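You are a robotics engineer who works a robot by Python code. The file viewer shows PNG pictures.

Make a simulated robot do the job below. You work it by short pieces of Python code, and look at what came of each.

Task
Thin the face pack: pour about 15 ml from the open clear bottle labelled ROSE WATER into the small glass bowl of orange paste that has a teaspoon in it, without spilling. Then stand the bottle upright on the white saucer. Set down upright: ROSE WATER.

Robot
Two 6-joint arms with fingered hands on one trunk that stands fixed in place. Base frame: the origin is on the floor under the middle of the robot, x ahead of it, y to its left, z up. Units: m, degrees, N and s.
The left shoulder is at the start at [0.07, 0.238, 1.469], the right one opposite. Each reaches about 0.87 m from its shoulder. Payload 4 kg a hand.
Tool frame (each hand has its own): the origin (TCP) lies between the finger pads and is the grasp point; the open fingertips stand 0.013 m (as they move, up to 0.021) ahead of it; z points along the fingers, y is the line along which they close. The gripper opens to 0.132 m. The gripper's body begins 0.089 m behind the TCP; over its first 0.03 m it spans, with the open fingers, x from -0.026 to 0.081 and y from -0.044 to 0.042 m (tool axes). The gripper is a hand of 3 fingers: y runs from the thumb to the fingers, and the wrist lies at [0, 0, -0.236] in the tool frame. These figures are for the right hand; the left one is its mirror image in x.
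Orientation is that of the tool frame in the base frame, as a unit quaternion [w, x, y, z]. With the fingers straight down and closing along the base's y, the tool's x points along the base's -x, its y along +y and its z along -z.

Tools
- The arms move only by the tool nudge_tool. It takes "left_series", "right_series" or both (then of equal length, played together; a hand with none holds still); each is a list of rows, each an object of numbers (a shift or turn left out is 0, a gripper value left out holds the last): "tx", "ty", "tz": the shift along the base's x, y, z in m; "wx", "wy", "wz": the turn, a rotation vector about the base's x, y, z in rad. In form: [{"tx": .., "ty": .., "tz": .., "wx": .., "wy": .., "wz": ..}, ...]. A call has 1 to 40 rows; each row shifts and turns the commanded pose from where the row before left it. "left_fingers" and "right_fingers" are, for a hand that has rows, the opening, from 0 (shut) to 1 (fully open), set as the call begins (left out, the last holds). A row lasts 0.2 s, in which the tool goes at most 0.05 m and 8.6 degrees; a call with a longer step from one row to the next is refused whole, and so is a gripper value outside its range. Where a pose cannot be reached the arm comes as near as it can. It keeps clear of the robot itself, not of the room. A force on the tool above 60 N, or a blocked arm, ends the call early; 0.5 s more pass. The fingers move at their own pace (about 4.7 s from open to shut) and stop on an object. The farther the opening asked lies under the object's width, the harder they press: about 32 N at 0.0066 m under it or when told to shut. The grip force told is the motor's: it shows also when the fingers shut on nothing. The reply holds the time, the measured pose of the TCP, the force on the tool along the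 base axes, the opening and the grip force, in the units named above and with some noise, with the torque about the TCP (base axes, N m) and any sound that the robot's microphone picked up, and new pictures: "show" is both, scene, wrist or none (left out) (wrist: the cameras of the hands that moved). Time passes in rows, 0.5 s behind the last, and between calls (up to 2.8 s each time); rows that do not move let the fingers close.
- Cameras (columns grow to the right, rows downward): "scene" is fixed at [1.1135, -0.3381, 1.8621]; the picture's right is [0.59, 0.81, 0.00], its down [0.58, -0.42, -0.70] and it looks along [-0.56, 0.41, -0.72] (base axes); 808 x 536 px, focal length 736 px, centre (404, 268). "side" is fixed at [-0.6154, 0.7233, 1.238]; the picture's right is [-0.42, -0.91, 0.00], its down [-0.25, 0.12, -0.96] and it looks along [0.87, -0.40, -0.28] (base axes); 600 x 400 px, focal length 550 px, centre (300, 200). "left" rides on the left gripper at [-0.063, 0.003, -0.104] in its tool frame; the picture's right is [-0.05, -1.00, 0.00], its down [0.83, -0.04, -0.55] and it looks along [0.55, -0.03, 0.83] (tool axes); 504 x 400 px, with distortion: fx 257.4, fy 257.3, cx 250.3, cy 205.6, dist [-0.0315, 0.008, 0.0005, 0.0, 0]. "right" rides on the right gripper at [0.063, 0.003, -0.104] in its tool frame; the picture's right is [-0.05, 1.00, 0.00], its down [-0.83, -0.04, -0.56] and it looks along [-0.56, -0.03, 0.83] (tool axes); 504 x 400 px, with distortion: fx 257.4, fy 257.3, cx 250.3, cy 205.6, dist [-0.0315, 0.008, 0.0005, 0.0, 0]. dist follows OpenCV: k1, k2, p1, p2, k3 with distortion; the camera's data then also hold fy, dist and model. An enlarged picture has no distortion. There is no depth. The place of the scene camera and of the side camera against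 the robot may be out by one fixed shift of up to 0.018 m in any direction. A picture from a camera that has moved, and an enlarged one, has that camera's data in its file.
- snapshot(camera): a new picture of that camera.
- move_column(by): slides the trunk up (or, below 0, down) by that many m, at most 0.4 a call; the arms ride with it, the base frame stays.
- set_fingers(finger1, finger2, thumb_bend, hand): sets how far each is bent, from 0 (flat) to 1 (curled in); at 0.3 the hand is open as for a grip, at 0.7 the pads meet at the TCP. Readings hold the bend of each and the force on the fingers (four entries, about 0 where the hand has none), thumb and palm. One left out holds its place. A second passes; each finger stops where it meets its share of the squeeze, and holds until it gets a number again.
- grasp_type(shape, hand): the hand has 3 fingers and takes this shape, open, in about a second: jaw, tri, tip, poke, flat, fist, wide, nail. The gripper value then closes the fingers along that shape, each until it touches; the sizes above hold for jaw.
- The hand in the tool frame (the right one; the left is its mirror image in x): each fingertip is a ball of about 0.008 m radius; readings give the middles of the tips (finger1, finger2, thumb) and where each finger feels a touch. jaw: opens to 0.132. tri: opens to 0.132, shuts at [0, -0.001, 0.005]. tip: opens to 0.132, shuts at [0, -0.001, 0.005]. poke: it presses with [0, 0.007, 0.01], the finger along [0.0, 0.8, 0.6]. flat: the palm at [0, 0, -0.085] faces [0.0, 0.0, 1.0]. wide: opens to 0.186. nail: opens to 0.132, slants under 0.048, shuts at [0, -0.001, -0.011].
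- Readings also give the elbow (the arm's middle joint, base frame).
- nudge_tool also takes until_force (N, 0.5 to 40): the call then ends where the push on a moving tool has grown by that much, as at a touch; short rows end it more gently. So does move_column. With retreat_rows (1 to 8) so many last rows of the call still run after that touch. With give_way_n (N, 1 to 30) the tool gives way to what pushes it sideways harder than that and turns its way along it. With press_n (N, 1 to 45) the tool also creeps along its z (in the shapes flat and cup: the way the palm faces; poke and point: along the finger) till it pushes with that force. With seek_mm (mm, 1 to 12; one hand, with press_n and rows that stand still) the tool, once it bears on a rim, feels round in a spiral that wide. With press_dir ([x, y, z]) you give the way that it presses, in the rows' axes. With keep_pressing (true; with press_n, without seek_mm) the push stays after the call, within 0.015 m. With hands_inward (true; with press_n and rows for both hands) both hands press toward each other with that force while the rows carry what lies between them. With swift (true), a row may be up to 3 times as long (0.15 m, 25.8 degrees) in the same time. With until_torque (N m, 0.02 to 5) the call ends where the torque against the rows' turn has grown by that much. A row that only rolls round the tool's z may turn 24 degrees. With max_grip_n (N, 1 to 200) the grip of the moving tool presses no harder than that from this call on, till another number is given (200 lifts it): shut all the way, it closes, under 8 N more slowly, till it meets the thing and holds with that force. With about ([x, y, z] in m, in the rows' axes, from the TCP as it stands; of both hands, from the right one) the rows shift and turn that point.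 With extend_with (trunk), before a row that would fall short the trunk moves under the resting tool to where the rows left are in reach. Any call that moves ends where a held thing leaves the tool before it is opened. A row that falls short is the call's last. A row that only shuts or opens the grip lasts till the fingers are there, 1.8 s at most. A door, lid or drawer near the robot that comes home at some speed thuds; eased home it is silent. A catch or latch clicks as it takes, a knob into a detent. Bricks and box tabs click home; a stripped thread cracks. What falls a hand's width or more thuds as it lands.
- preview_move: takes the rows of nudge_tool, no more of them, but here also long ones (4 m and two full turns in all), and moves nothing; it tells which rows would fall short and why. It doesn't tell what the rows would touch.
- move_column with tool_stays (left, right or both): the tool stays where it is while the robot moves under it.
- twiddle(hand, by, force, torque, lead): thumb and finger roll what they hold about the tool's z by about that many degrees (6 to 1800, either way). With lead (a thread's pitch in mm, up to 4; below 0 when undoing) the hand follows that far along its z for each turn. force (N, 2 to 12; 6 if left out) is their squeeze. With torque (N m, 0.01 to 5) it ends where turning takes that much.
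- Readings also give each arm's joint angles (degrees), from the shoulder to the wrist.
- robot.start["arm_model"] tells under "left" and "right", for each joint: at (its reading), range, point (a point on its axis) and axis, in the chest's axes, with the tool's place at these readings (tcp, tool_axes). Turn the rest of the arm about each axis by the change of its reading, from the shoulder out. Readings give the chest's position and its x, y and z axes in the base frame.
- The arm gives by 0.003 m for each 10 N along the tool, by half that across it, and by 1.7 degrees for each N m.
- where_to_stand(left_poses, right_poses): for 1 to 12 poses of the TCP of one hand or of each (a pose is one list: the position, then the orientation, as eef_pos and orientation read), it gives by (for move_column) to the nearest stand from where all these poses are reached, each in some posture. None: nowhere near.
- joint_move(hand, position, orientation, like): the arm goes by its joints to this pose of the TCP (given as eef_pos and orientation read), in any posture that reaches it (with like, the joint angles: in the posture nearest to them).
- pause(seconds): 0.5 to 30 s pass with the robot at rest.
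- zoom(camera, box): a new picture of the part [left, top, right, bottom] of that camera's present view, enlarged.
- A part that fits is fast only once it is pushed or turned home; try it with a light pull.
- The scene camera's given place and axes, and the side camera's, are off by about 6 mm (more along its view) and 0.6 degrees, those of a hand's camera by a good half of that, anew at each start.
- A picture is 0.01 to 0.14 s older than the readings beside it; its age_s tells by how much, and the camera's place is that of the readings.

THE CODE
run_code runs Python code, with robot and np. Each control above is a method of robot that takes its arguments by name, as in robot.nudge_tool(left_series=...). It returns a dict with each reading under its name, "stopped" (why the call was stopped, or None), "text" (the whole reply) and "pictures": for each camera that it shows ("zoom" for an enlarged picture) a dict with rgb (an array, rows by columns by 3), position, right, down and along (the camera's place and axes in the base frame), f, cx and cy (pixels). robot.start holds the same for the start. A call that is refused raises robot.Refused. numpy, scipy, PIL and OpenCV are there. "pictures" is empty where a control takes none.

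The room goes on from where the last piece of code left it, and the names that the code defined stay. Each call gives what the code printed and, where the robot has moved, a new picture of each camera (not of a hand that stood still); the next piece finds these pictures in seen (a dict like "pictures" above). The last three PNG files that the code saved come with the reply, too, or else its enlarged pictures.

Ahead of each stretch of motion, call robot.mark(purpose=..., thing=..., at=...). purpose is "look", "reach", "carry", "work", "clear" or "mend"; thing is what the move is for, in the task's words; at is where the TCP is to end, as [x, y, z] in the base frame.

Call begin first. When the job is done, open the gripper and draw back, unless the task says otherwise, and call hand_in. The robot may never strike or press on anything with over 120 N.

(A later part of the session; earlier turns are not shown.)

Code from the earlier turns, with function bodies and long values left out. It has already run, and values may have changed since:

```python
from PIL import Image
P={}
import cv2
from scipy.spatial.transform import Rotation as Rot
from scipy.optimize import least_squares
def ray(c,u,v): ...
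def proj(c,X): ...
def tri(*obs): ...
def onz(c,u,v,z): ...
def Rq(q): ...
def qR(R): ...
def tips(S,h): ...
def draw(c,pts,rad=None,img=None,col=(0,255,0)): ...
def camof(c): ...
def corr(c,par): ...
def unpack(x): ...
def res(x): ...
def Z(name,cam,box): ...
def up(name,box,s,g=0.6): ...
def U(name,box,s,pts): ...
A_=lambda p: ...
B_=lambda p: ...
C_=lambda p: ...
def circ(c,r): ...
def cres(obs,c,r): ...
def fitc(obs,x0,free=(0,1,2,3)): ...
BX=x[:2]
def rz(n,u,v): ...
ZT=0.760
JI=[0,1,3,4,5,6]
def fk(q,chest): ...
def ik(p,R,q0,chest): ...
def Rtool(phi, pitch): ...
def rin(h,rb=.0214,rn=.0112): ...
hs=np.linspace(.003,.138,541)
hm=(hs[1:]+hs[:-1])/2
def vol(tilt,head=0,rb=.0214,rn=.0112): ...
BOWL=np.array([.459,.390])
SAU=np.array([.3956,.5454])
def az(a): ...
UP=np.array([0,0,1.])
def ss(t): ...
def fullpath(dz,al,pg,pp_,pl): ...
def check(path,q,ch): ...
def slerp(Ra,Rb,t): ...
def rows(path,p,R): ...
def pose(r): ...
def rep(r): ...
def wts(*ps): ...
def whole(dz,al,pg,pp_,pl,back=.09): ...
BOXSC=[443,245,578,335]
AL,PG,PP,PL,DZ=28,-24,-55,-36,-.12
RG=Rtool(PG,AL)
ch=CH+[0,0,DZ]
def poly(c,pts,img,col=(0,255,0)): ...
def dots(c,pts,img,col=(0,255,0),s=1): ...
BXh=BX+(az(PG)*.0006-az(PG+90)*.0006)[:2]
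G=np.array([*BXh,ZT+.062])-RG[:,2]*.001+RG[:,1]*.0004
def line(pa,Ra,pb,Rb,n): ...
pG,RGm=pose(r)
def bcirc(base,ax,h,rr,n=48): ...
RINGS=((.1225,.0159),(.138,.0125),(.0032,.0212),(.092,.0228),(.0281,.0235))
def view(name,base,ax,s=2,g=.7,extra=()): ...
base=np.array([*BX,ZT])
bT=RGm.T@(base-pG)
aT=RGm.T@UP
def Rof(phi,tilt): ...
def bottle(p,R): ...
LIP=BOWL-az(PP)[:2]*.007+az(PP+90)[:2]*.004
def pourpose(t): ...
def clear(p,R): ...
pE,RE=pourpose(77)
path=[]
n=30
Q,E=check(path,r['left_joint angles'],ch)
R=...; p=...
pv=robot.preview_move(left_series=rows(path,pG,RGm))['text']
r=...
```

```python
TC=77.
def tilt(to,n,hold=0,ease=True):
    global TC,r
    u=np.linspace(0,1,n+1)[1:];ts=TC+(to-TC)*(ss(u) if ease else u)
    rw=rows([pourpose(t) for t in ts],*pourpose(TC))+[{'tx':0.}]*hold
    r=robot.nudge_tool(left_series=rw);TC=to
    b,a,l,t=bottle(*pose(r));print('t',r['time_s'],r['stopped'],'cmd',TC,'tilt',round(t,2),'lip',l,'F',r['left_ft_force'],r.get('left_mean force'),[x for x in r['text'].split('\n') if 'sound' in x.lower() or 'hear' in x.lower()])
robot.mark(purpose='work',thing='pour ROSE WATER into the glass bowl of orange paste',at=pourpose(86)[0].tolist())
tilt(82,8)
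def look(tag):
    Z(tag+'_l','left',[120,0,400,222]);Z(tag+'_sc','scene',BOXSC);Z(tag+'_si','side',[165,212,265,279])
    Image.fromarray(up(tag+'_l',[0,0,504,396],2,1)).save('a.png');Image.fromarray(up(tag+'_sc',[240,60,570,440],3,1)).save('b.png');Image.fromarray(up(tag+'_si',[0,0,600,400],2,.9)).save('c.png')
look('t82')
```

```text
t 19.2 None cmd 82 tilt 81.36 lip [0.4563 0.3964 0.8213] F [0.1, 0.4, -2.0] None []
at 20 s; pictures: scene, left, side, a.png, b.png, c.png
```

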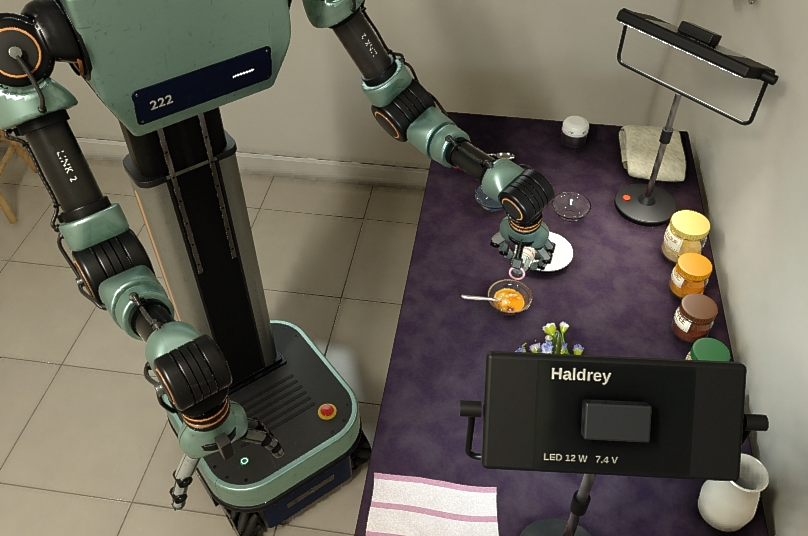

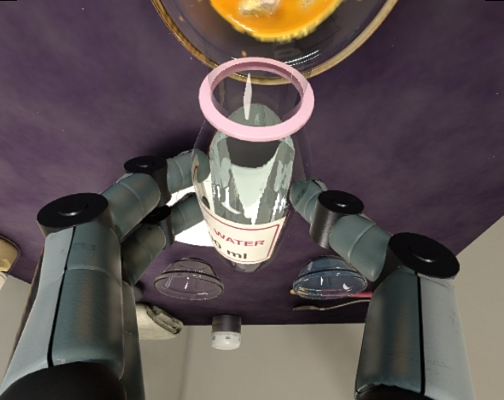

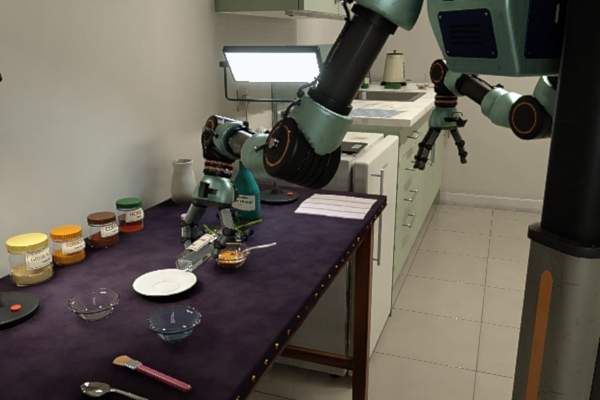

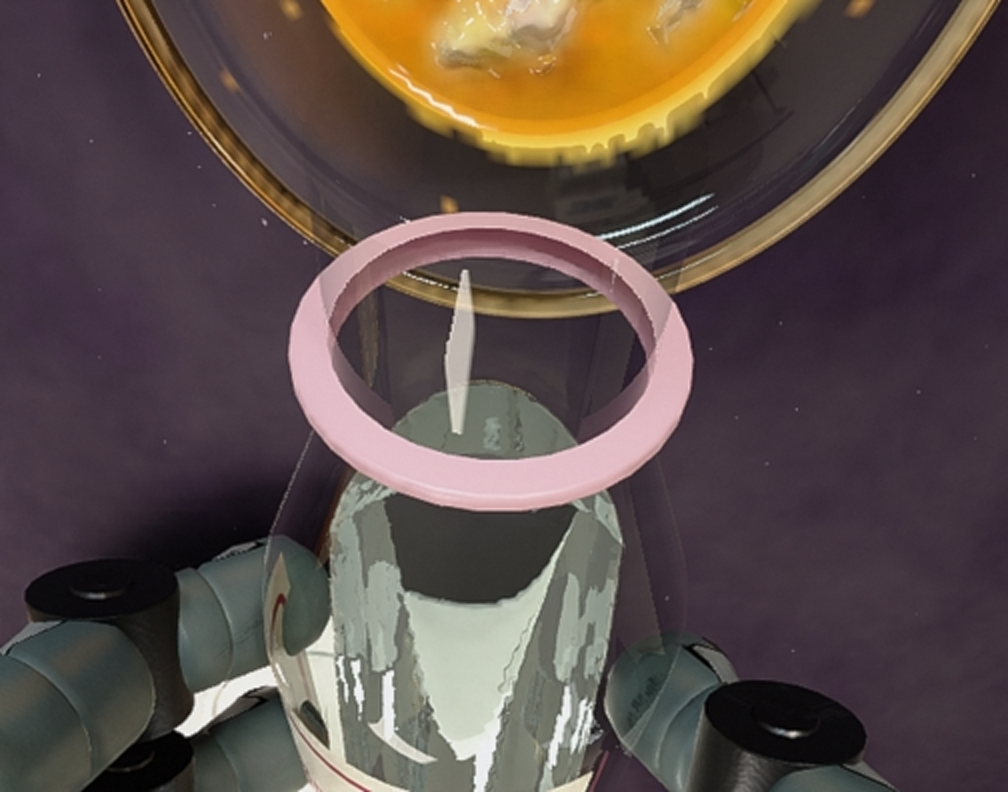

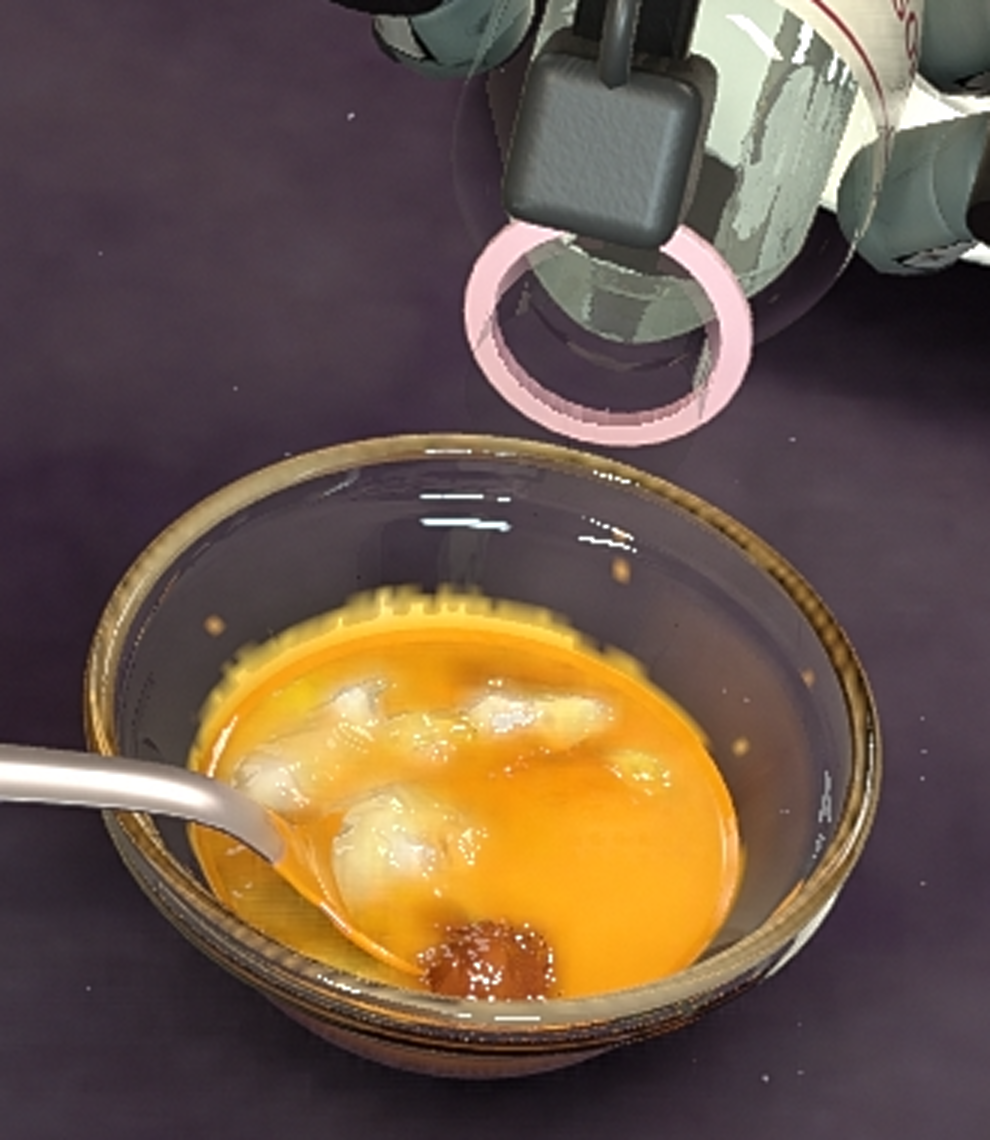

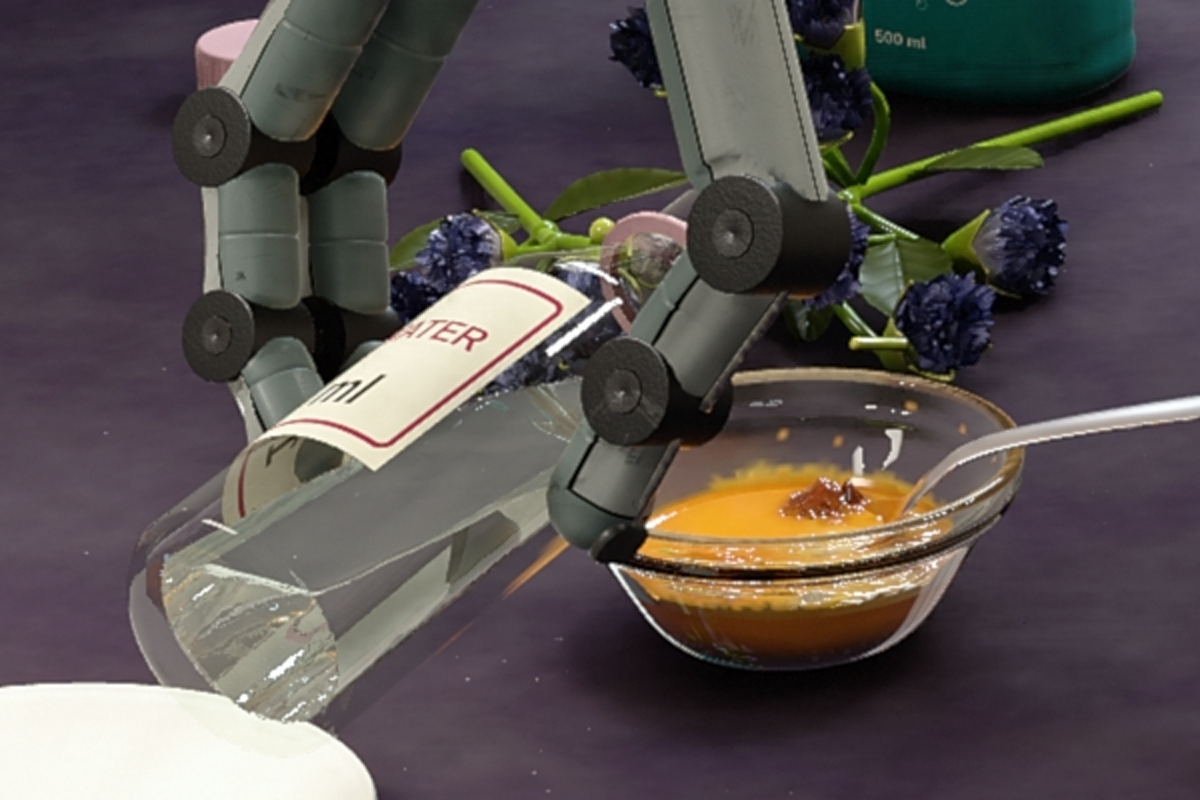

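```python
tilt(84.8,7);look('t85')
```

```text
t 22.1 None cmd 84.8 tilt 84.64 lip [0.4584 0.3958 0.8196] F [0.2, 0.1, -1.3] None []
at 23 s; pictures: scene, side, a.png, b.png, c.png
```

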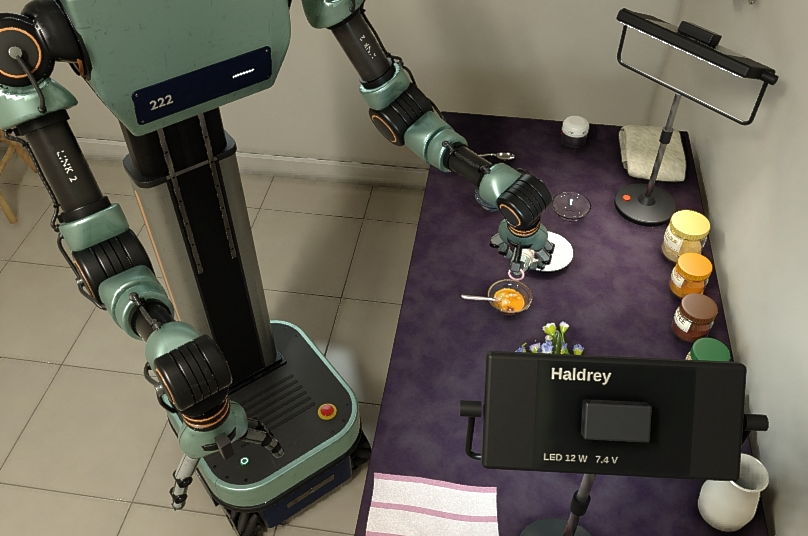

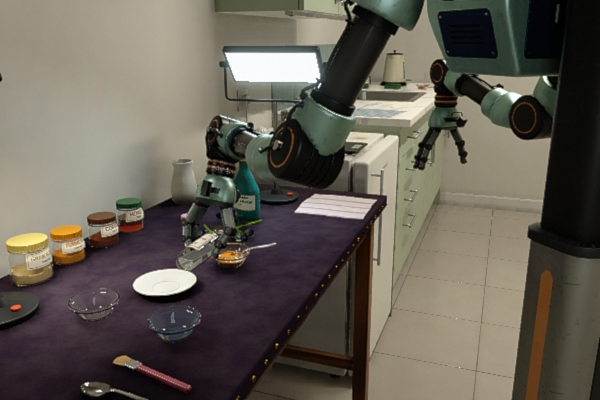

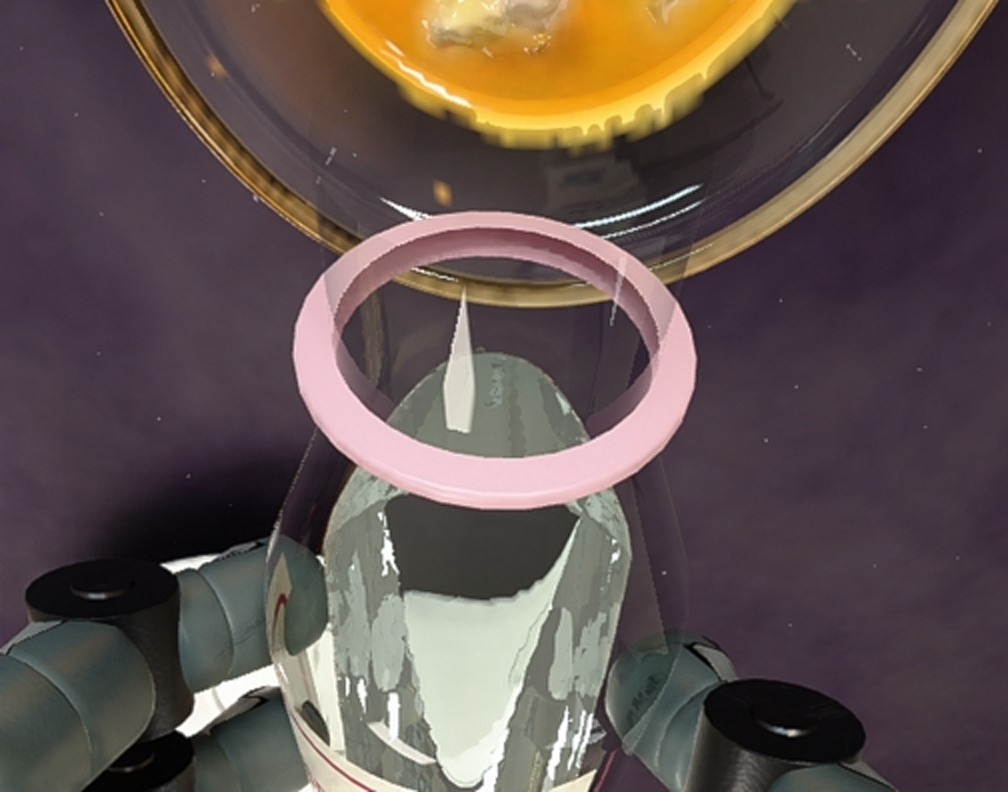

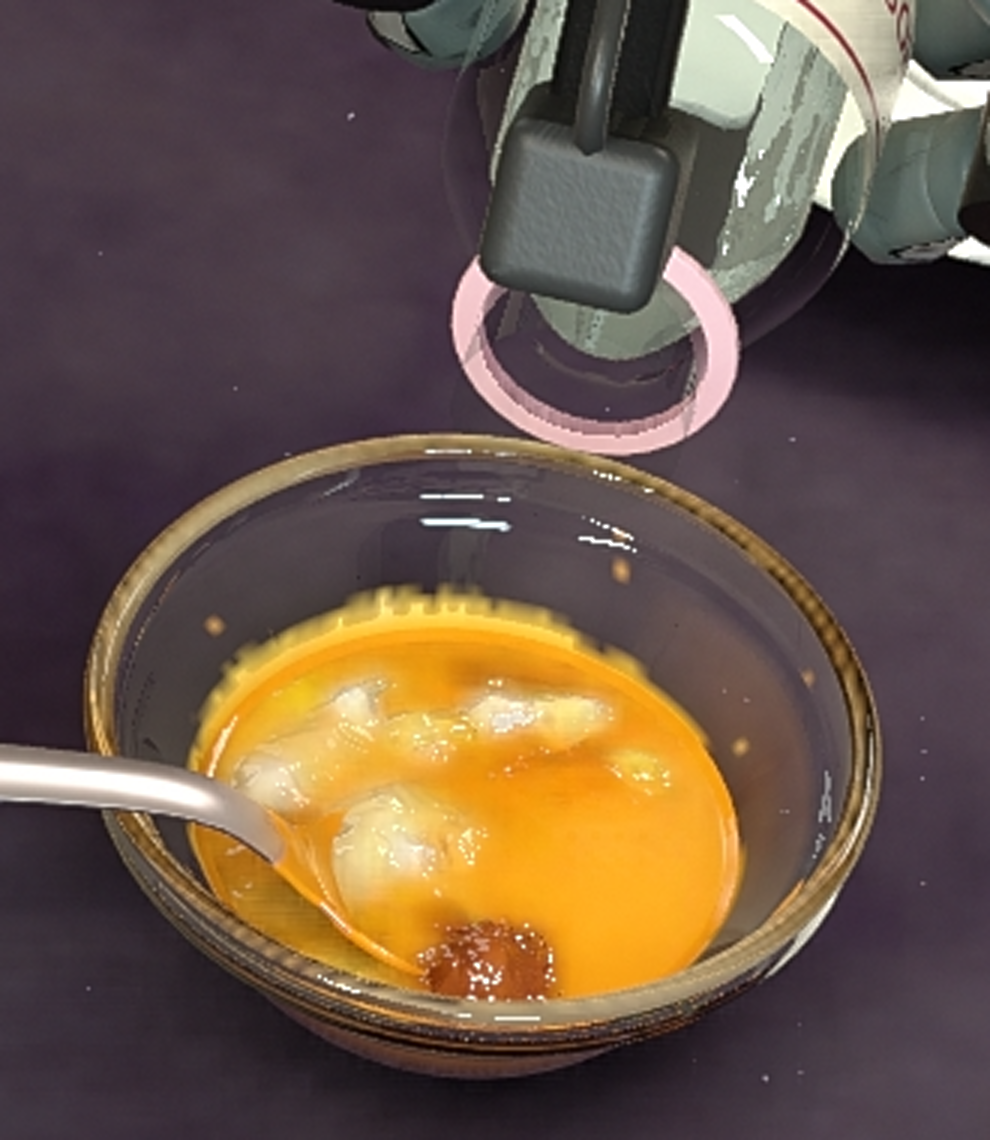

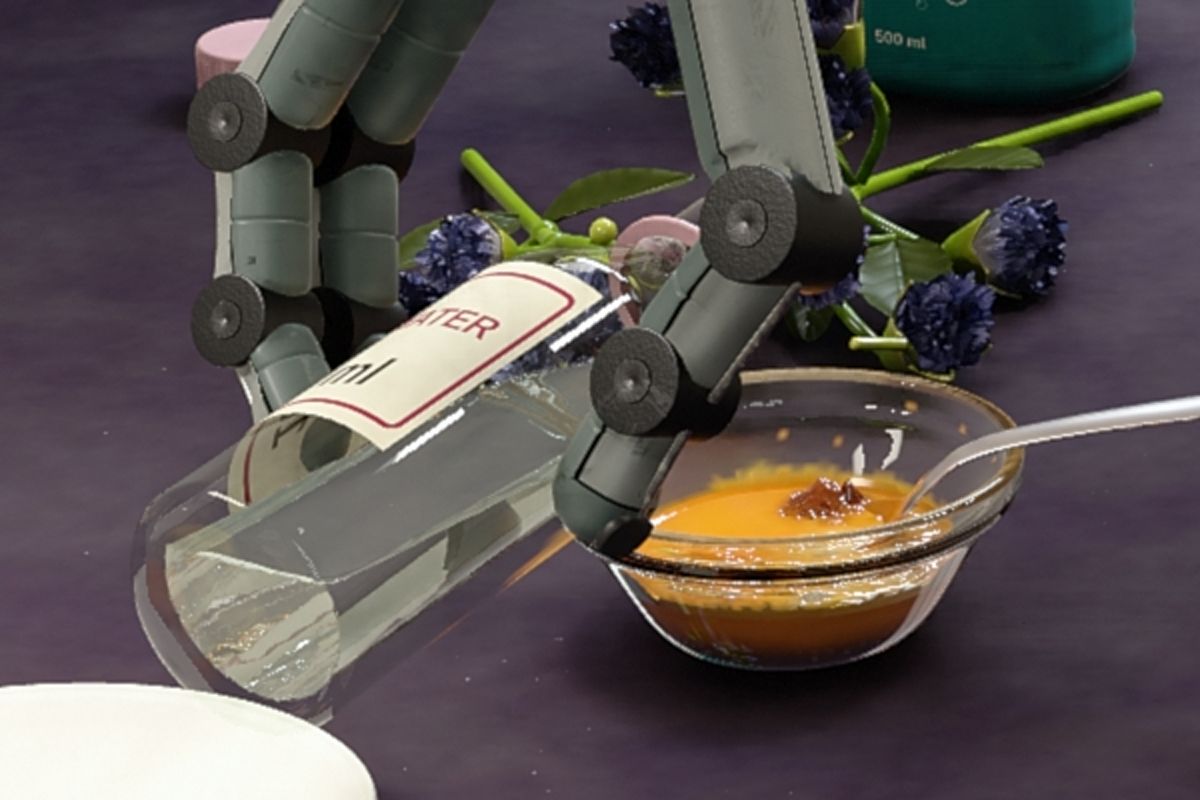

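```python
def pdist(n,pts,u,v):
    cc=P[n];pp=proj(cc,pts);return cv2.pointPolygonTest(pp.astype(np.float32),(float(u),float(v)),True)*((pts.mean(0)-cc['position'])@cc['along'])/cc['f']*1000
def axis(ph,t): return az(ph)*np.sin(np.radians(t))+UP*np.cos(np.radians(t))
SI=lambda tag,p:U(tag+'_si',[0,0],2,p);SC=lambda tag,p:U(tag+'_sc',[240,60],3,p);LL=lambda tag,p:U(tag+'_l',[0,0],2,p)
obs=[(.1225,.0162,o) for o in SC('t85',[(451,320),(739,345),(610,455),(500,415),(705,420),(480,262),(700,268)])+SI('t85',[(610,270),(655,215),(622,232)])]
obs+=[(.0281,.0235,o) for o in SI('t85',[(382,449),(340,421),(280,413),(229,480),(243,438)])]
obs+=[(.0872,.0235,o) for o in SI('t85',[(601,296),(560,268),(515,262)])]
obs+=[(.002,.0226,o) for o in SI('t85',[(133,575),(150,645),(180,686)])]
def f(x): return [pdist(o[0],bcirc(x[:3],axis(x[3],x[4]),h,rr,360),o[1],o[2]) for h,rr,o in obs]
b,a,l,t=bottle(*pose(r));s=least_squares(f,np.r_[b,PP,t],diff_step=1e-4,x_scale=[1e-3]*3+[.5,.5]);print(b,s.x,np.round(s.fun,2))
bb,aa=s.x[:3],axis(*s.x[3:]);e1=np.cross(UP,aa);e1/=np.linalg.norm(e1);e2=np.cross(aa,e1)
for h in(.003,.006,.008):
    out=[]
    for o in SI('t85',[(167,545),(172,600),(205,660),(250,692),(295,699),(330,675),(340,635),(327,583)]):
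        oo,d=ray(*o);X=oo+d*((bb+aa*h-oo)@aa)/(d@aa)-bb;out.append([X@e1,X@e2])
    out=np.array(out);cf=least_squares(lambda y:np.linalg.norm(out-y[:2],axis=1)-y[2],[0,0,.02]);print(h,cf.x,out[[0,-1]].ravel())
img=view('t85_si',bb,aa,extra=((.006,.018),));Image.fromarray(img).save('a.png')
```

```text
[0.379  0.5092 0.8186] [  0.3764   0.5106   0.8147 -54.2755  82.5507] [ 0.7   0.35  0.38  0.42  0.84  1.2   0.16  0.6  -0.11  0.34  0.2  -0.02
 -0.17  0.07 -0.08  0.24 -0.25  0.01  0.67 -0.29 -0.27]
0.003 [-0.0026  0.0021  0.0181] [ 0.014   0.0091 -0.0195  0.0091]
0.006 [ 0.0004 -0.0001  0.0182] [ 0.017   0.0069 -0.0167  0.007 ]
0.008 [ 0.0023 -0.0015  0.0182] [ 0.019   0.0055 -0.0148  0.0055]
at 23 s; pictures: a.png
```

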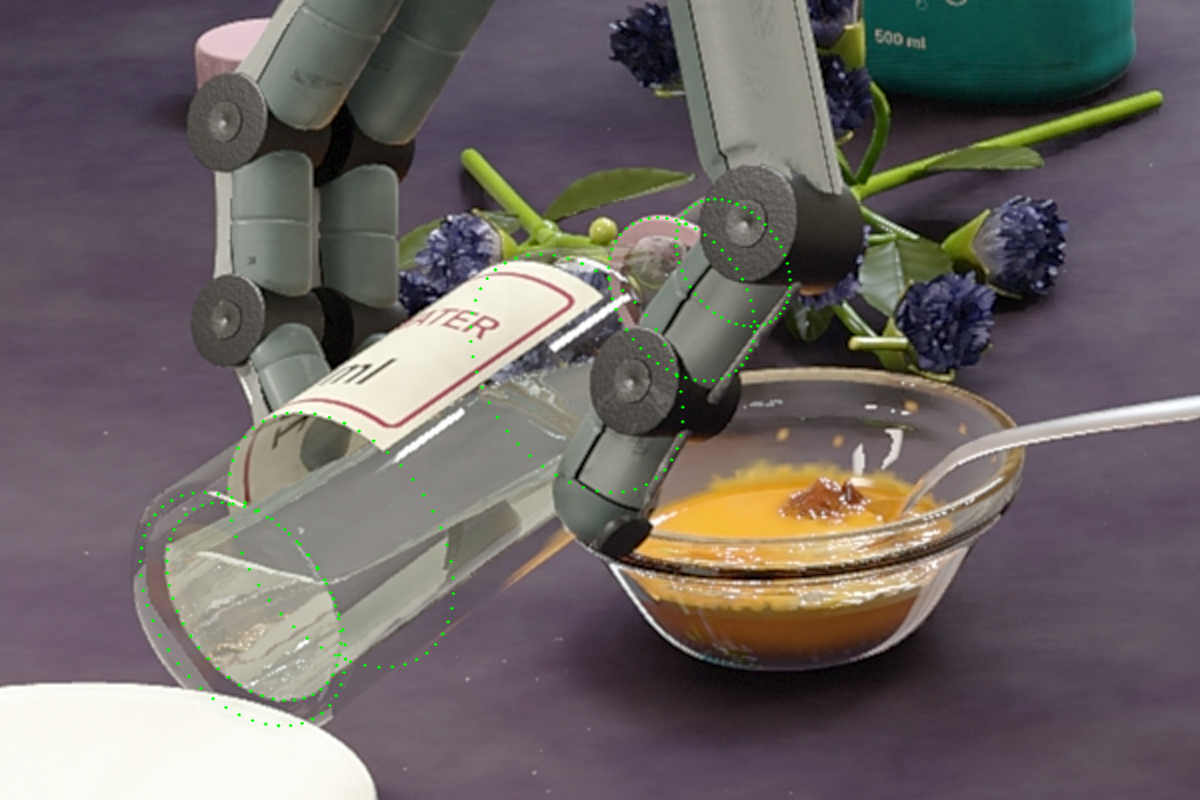

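```python
FIT85=s.x.copy();r85=r
tilt(86.8,6);look('t87')
```

```text
t 23.8 None cmd 86.8 tilt 86.42 lip [0.4565 0.3971 0.8182] F [0.0, -0.4, -0.9] None []
at 24 s; pictures: scene, side, a.png, b.png, c.png
```

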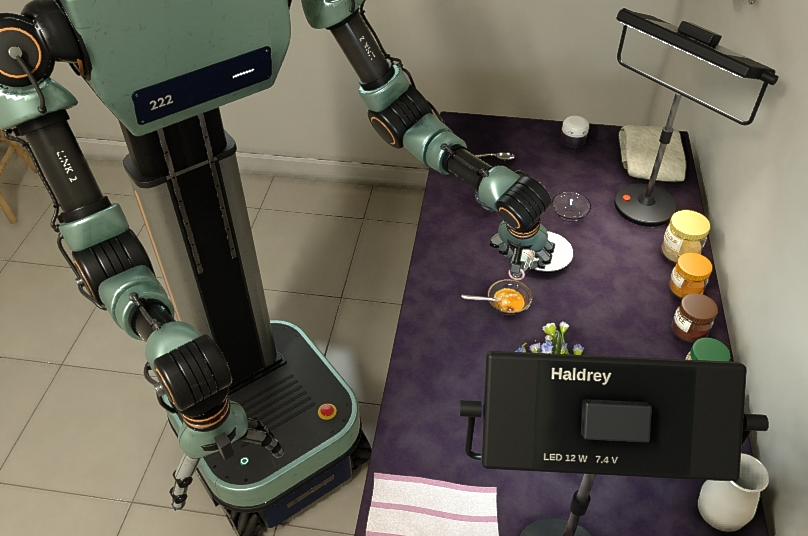

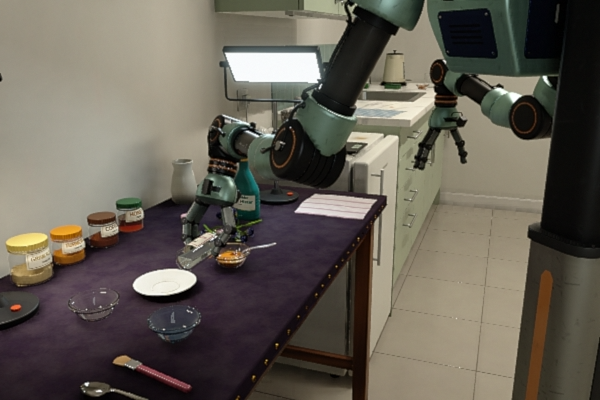

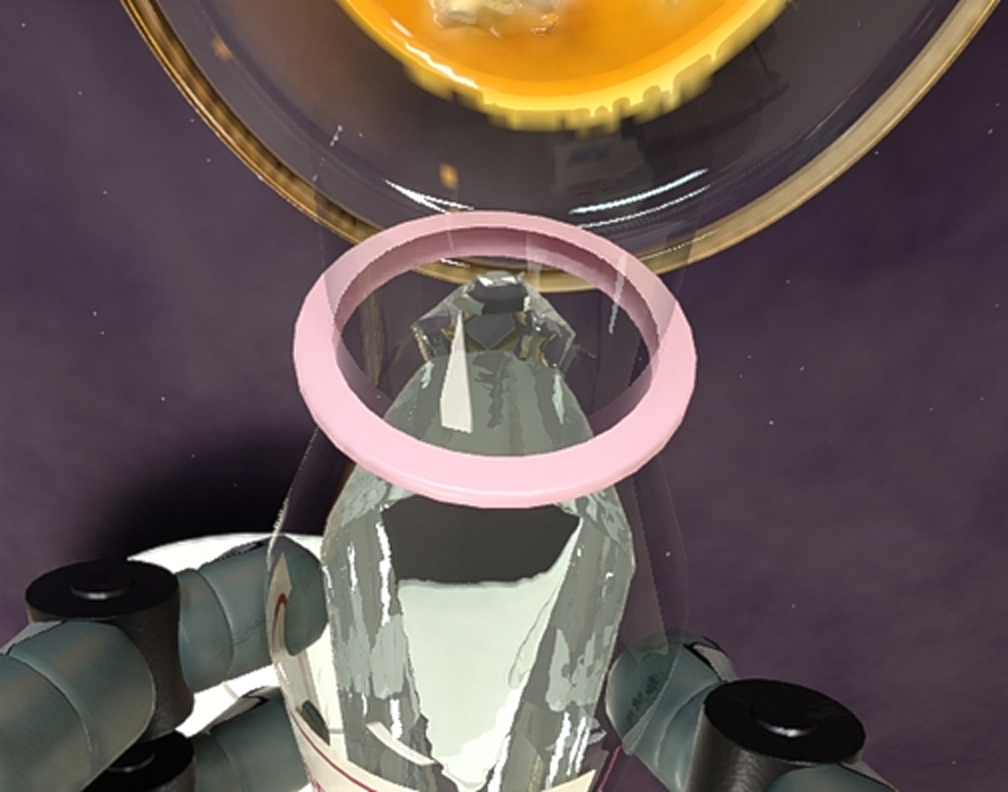

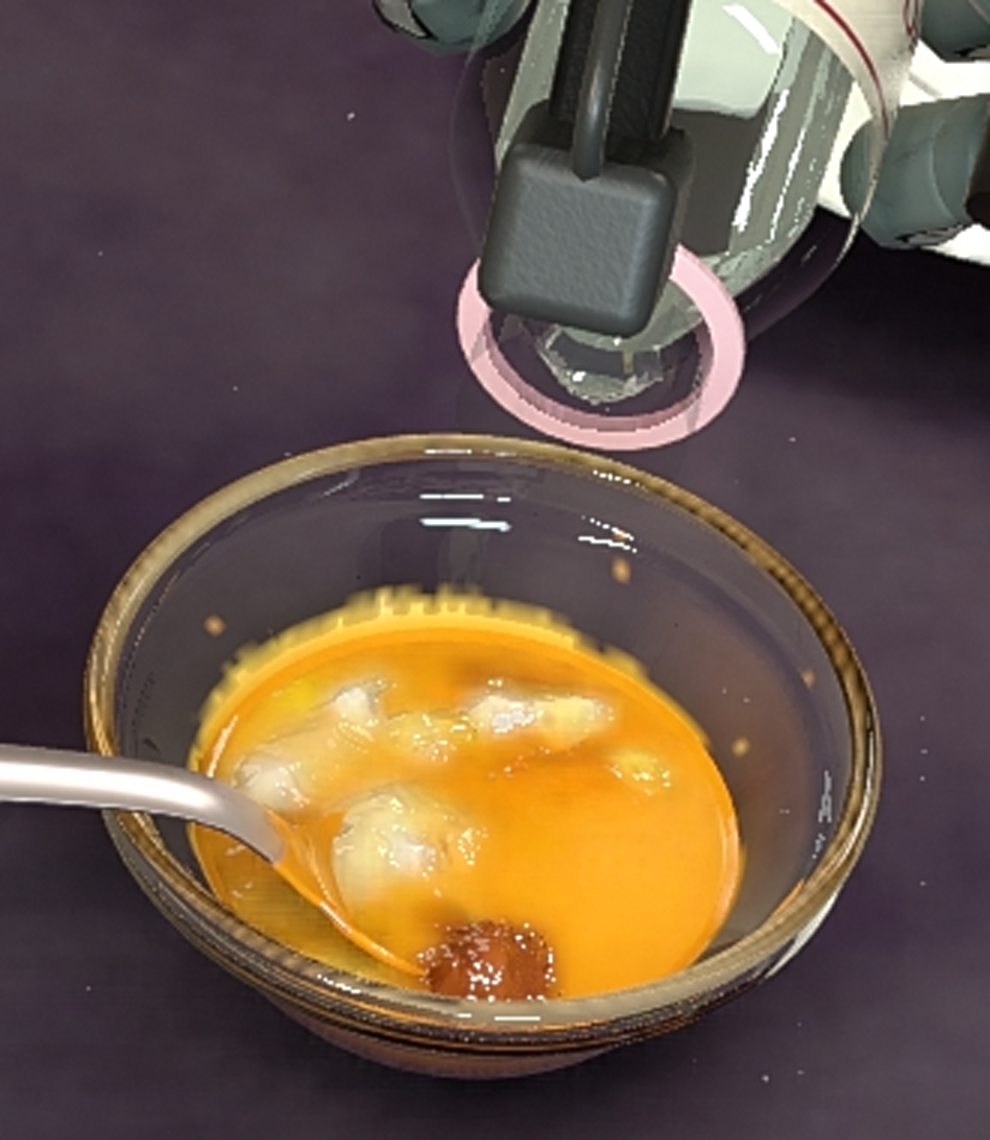

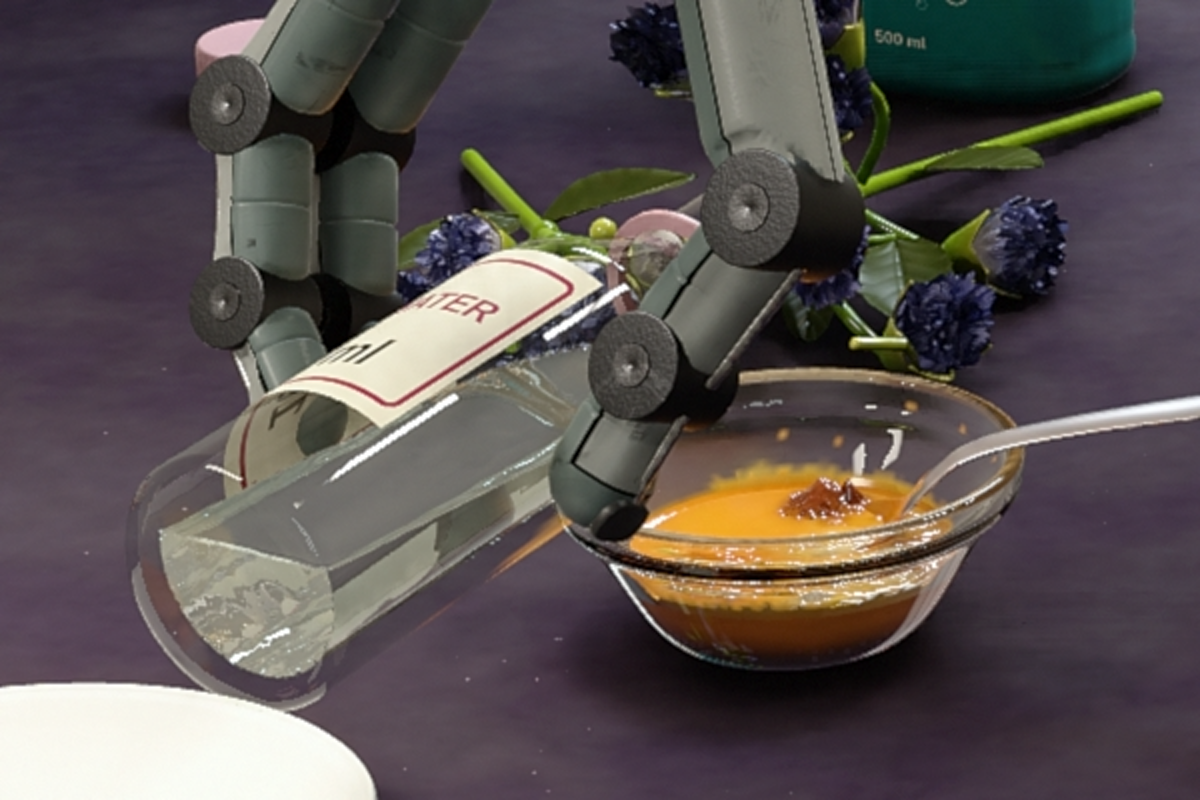

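```python
tilt(88.3,5);look('t88')
```

```text
t 25.2 None cmd 88.3 tilt 87.8 lip [0.4584 0.3969 0.8192] F [-0.1, 0.1, -0.6] None []
at 26 s; pictures: scene, side, a.png, b.png, c.png
```

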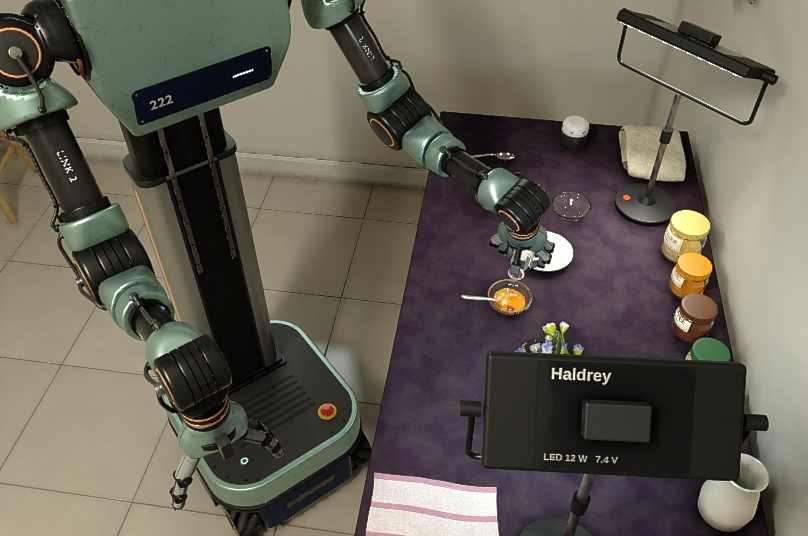

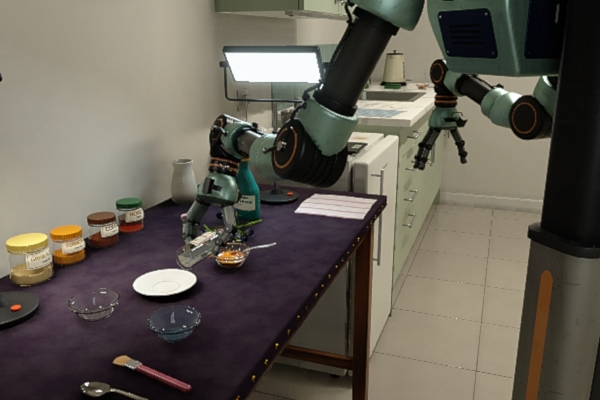

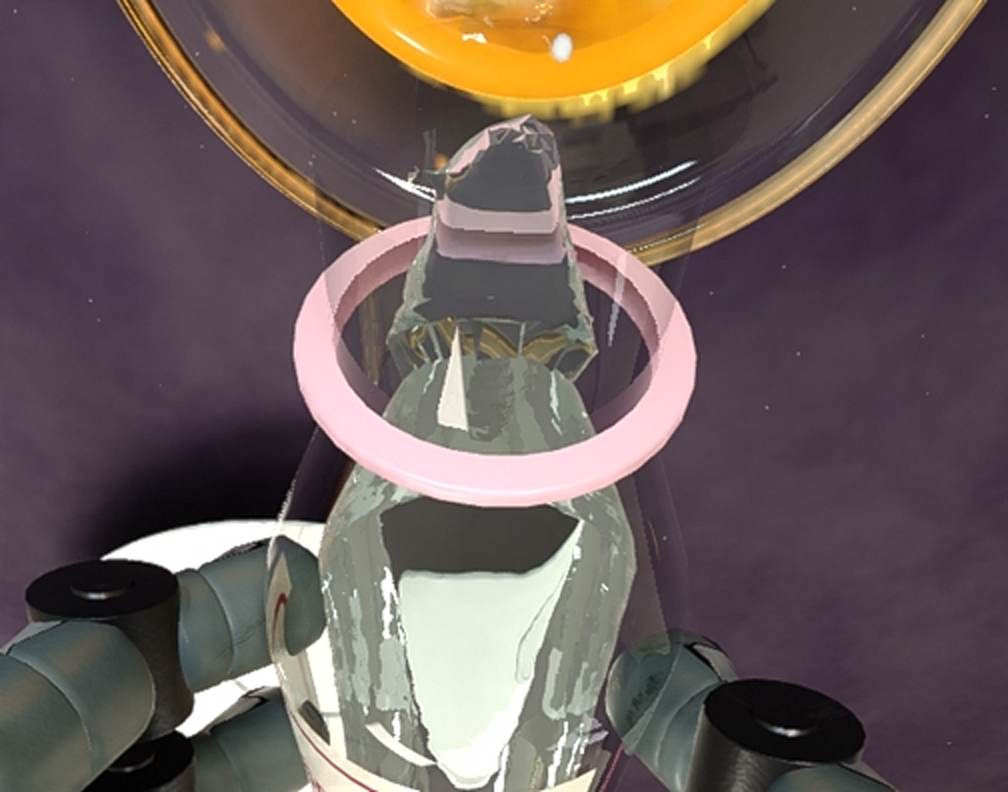

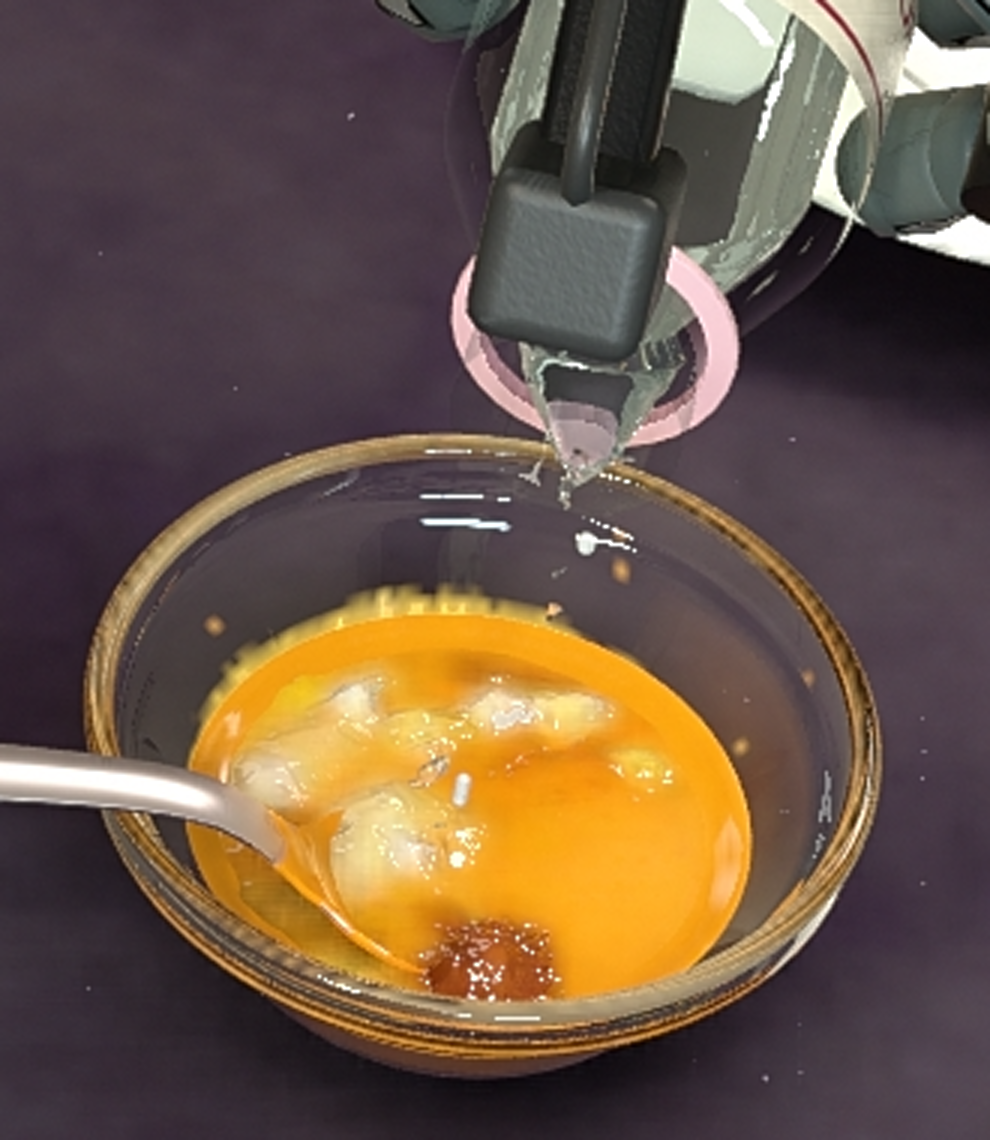

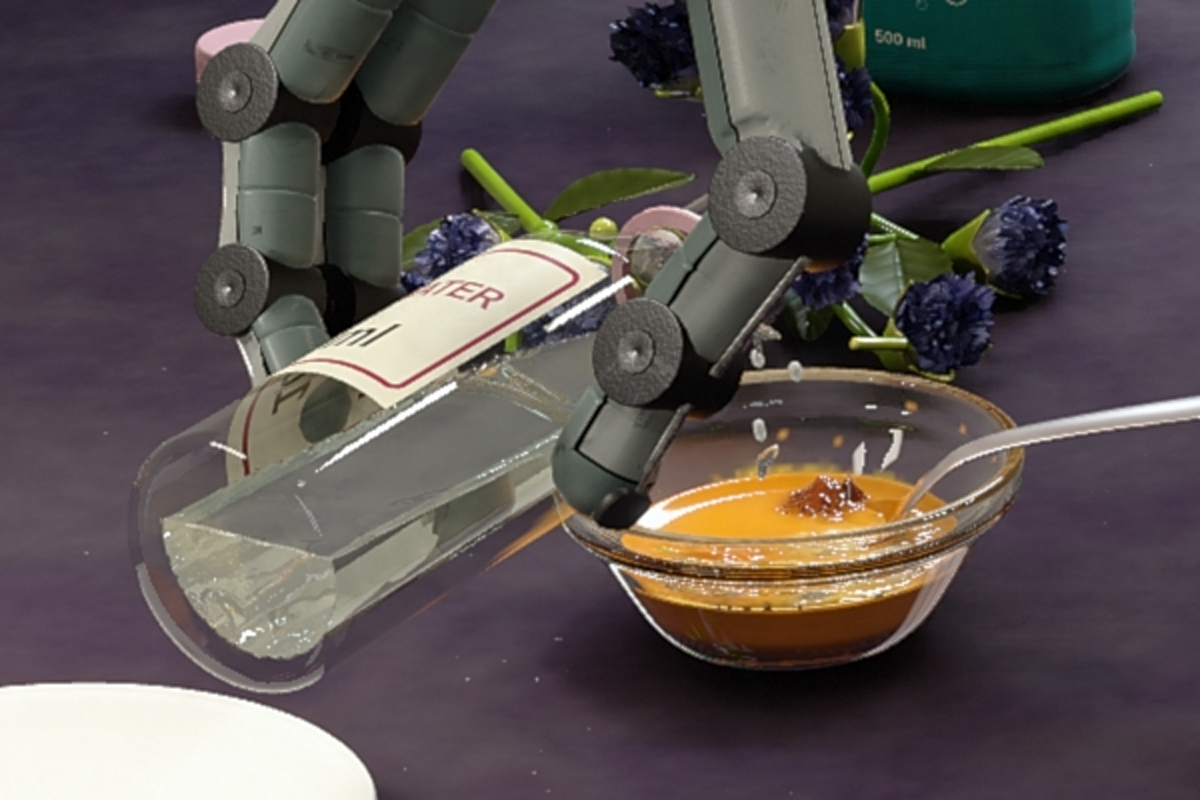

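```python
def volL(level,t,rb=.0213,rn=.011,h0=.0032):
    r_=rin(hm,rb,rn);d=np.clip((level-(hm-.006)/np.tan(np.radians(t)))/r_,-1,1)
    return float(np.sum((hm>h0)*r_*r_*(np.pi-np.arccos(d)+d*np.sqrt(1-d*d)))*(hs[1]-hs[0])*1e6)
p85,R85=pose(r85);bT2=R85.T@(FIT85[:3]-p85);aT2=R85.T@axis(*FIT85[3:])
def level(tag,pts,rr):
    p,R=pose(rr);bb=p+R@bT2;aa=R@aT2;e1=np.cross(UP,aa);e1/=np.linalg.norm(e1);e2=np.cross(aa,e1);out=[]
    for o in SI(tag,pts):
        oo,d=ray(*o);X=oo+d*((bb+aa*.006-oo)@aa)/(d@aa)-bb;out.append([X@e1,X@e2])
    out=np.array(out);cf=least_squares(lambda y:np.linalg.norm(out-y,axis=1)-.0182,[0,0]);L=out[[0,-1],1].mean()-cf.x[1];t=np.degrees(np.arccos(aa[2]))
    print(tag,'centre',cf.x,'level',round(L*1000,2),'tilt',round(t,2),'V',round(volL(L,t),1),'Vsmall',round(volL(L,t,.0182,.008,.006),1))
level('t85',[(167,545),(172,600),(205,660),(250,692),(295,699),(330,675),(340,635),(327,583)],r85)
r88=r
level('t88',[(163,521),(170,565),(200,618),(245,652),(288,659),(322,638),(335,595),(331,557)],r)
b0=SC('t87',[(445,629),(741,858),(300,660),(600,660),(700,748),(222,745),(700,955)])
x,rr_=fitc(b0,[*BOWL,.7767,.03],(0,1,3));print(x,rr_);BC=x[:2]
print(fitc(SC('t88',[(450,613),(751,842),(290,648),(620,656),(712,735),(200,742),(705,960)]),[*BC,.777,.031],(2,3)))
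print(robot.snapshot(camera='side')['text'])
look('t88b')
```

```text
t85 centre [ 0.0004 -0.    ] level 6.97 tilt 82.55 V 75.6 Vsmall 52.5
t88 centre [-0.0014  0.0011] level 3.27 tilt 85.71 V 72.8 Vsmall 49.9
[0.4594 0.3906 0.7767 0.0294] [-0.04 -0.   -0.4  -0.32  0.57  0.36 -0.26]
(array([0.4594, 0.3906, 0.7778, 0.0308]), array([-0.09,  0.46, -0.35,  0.04,  0.39, -0.38, -0.12]))
taken
at 28 s; pictures: a.png, b.png, c.png
```

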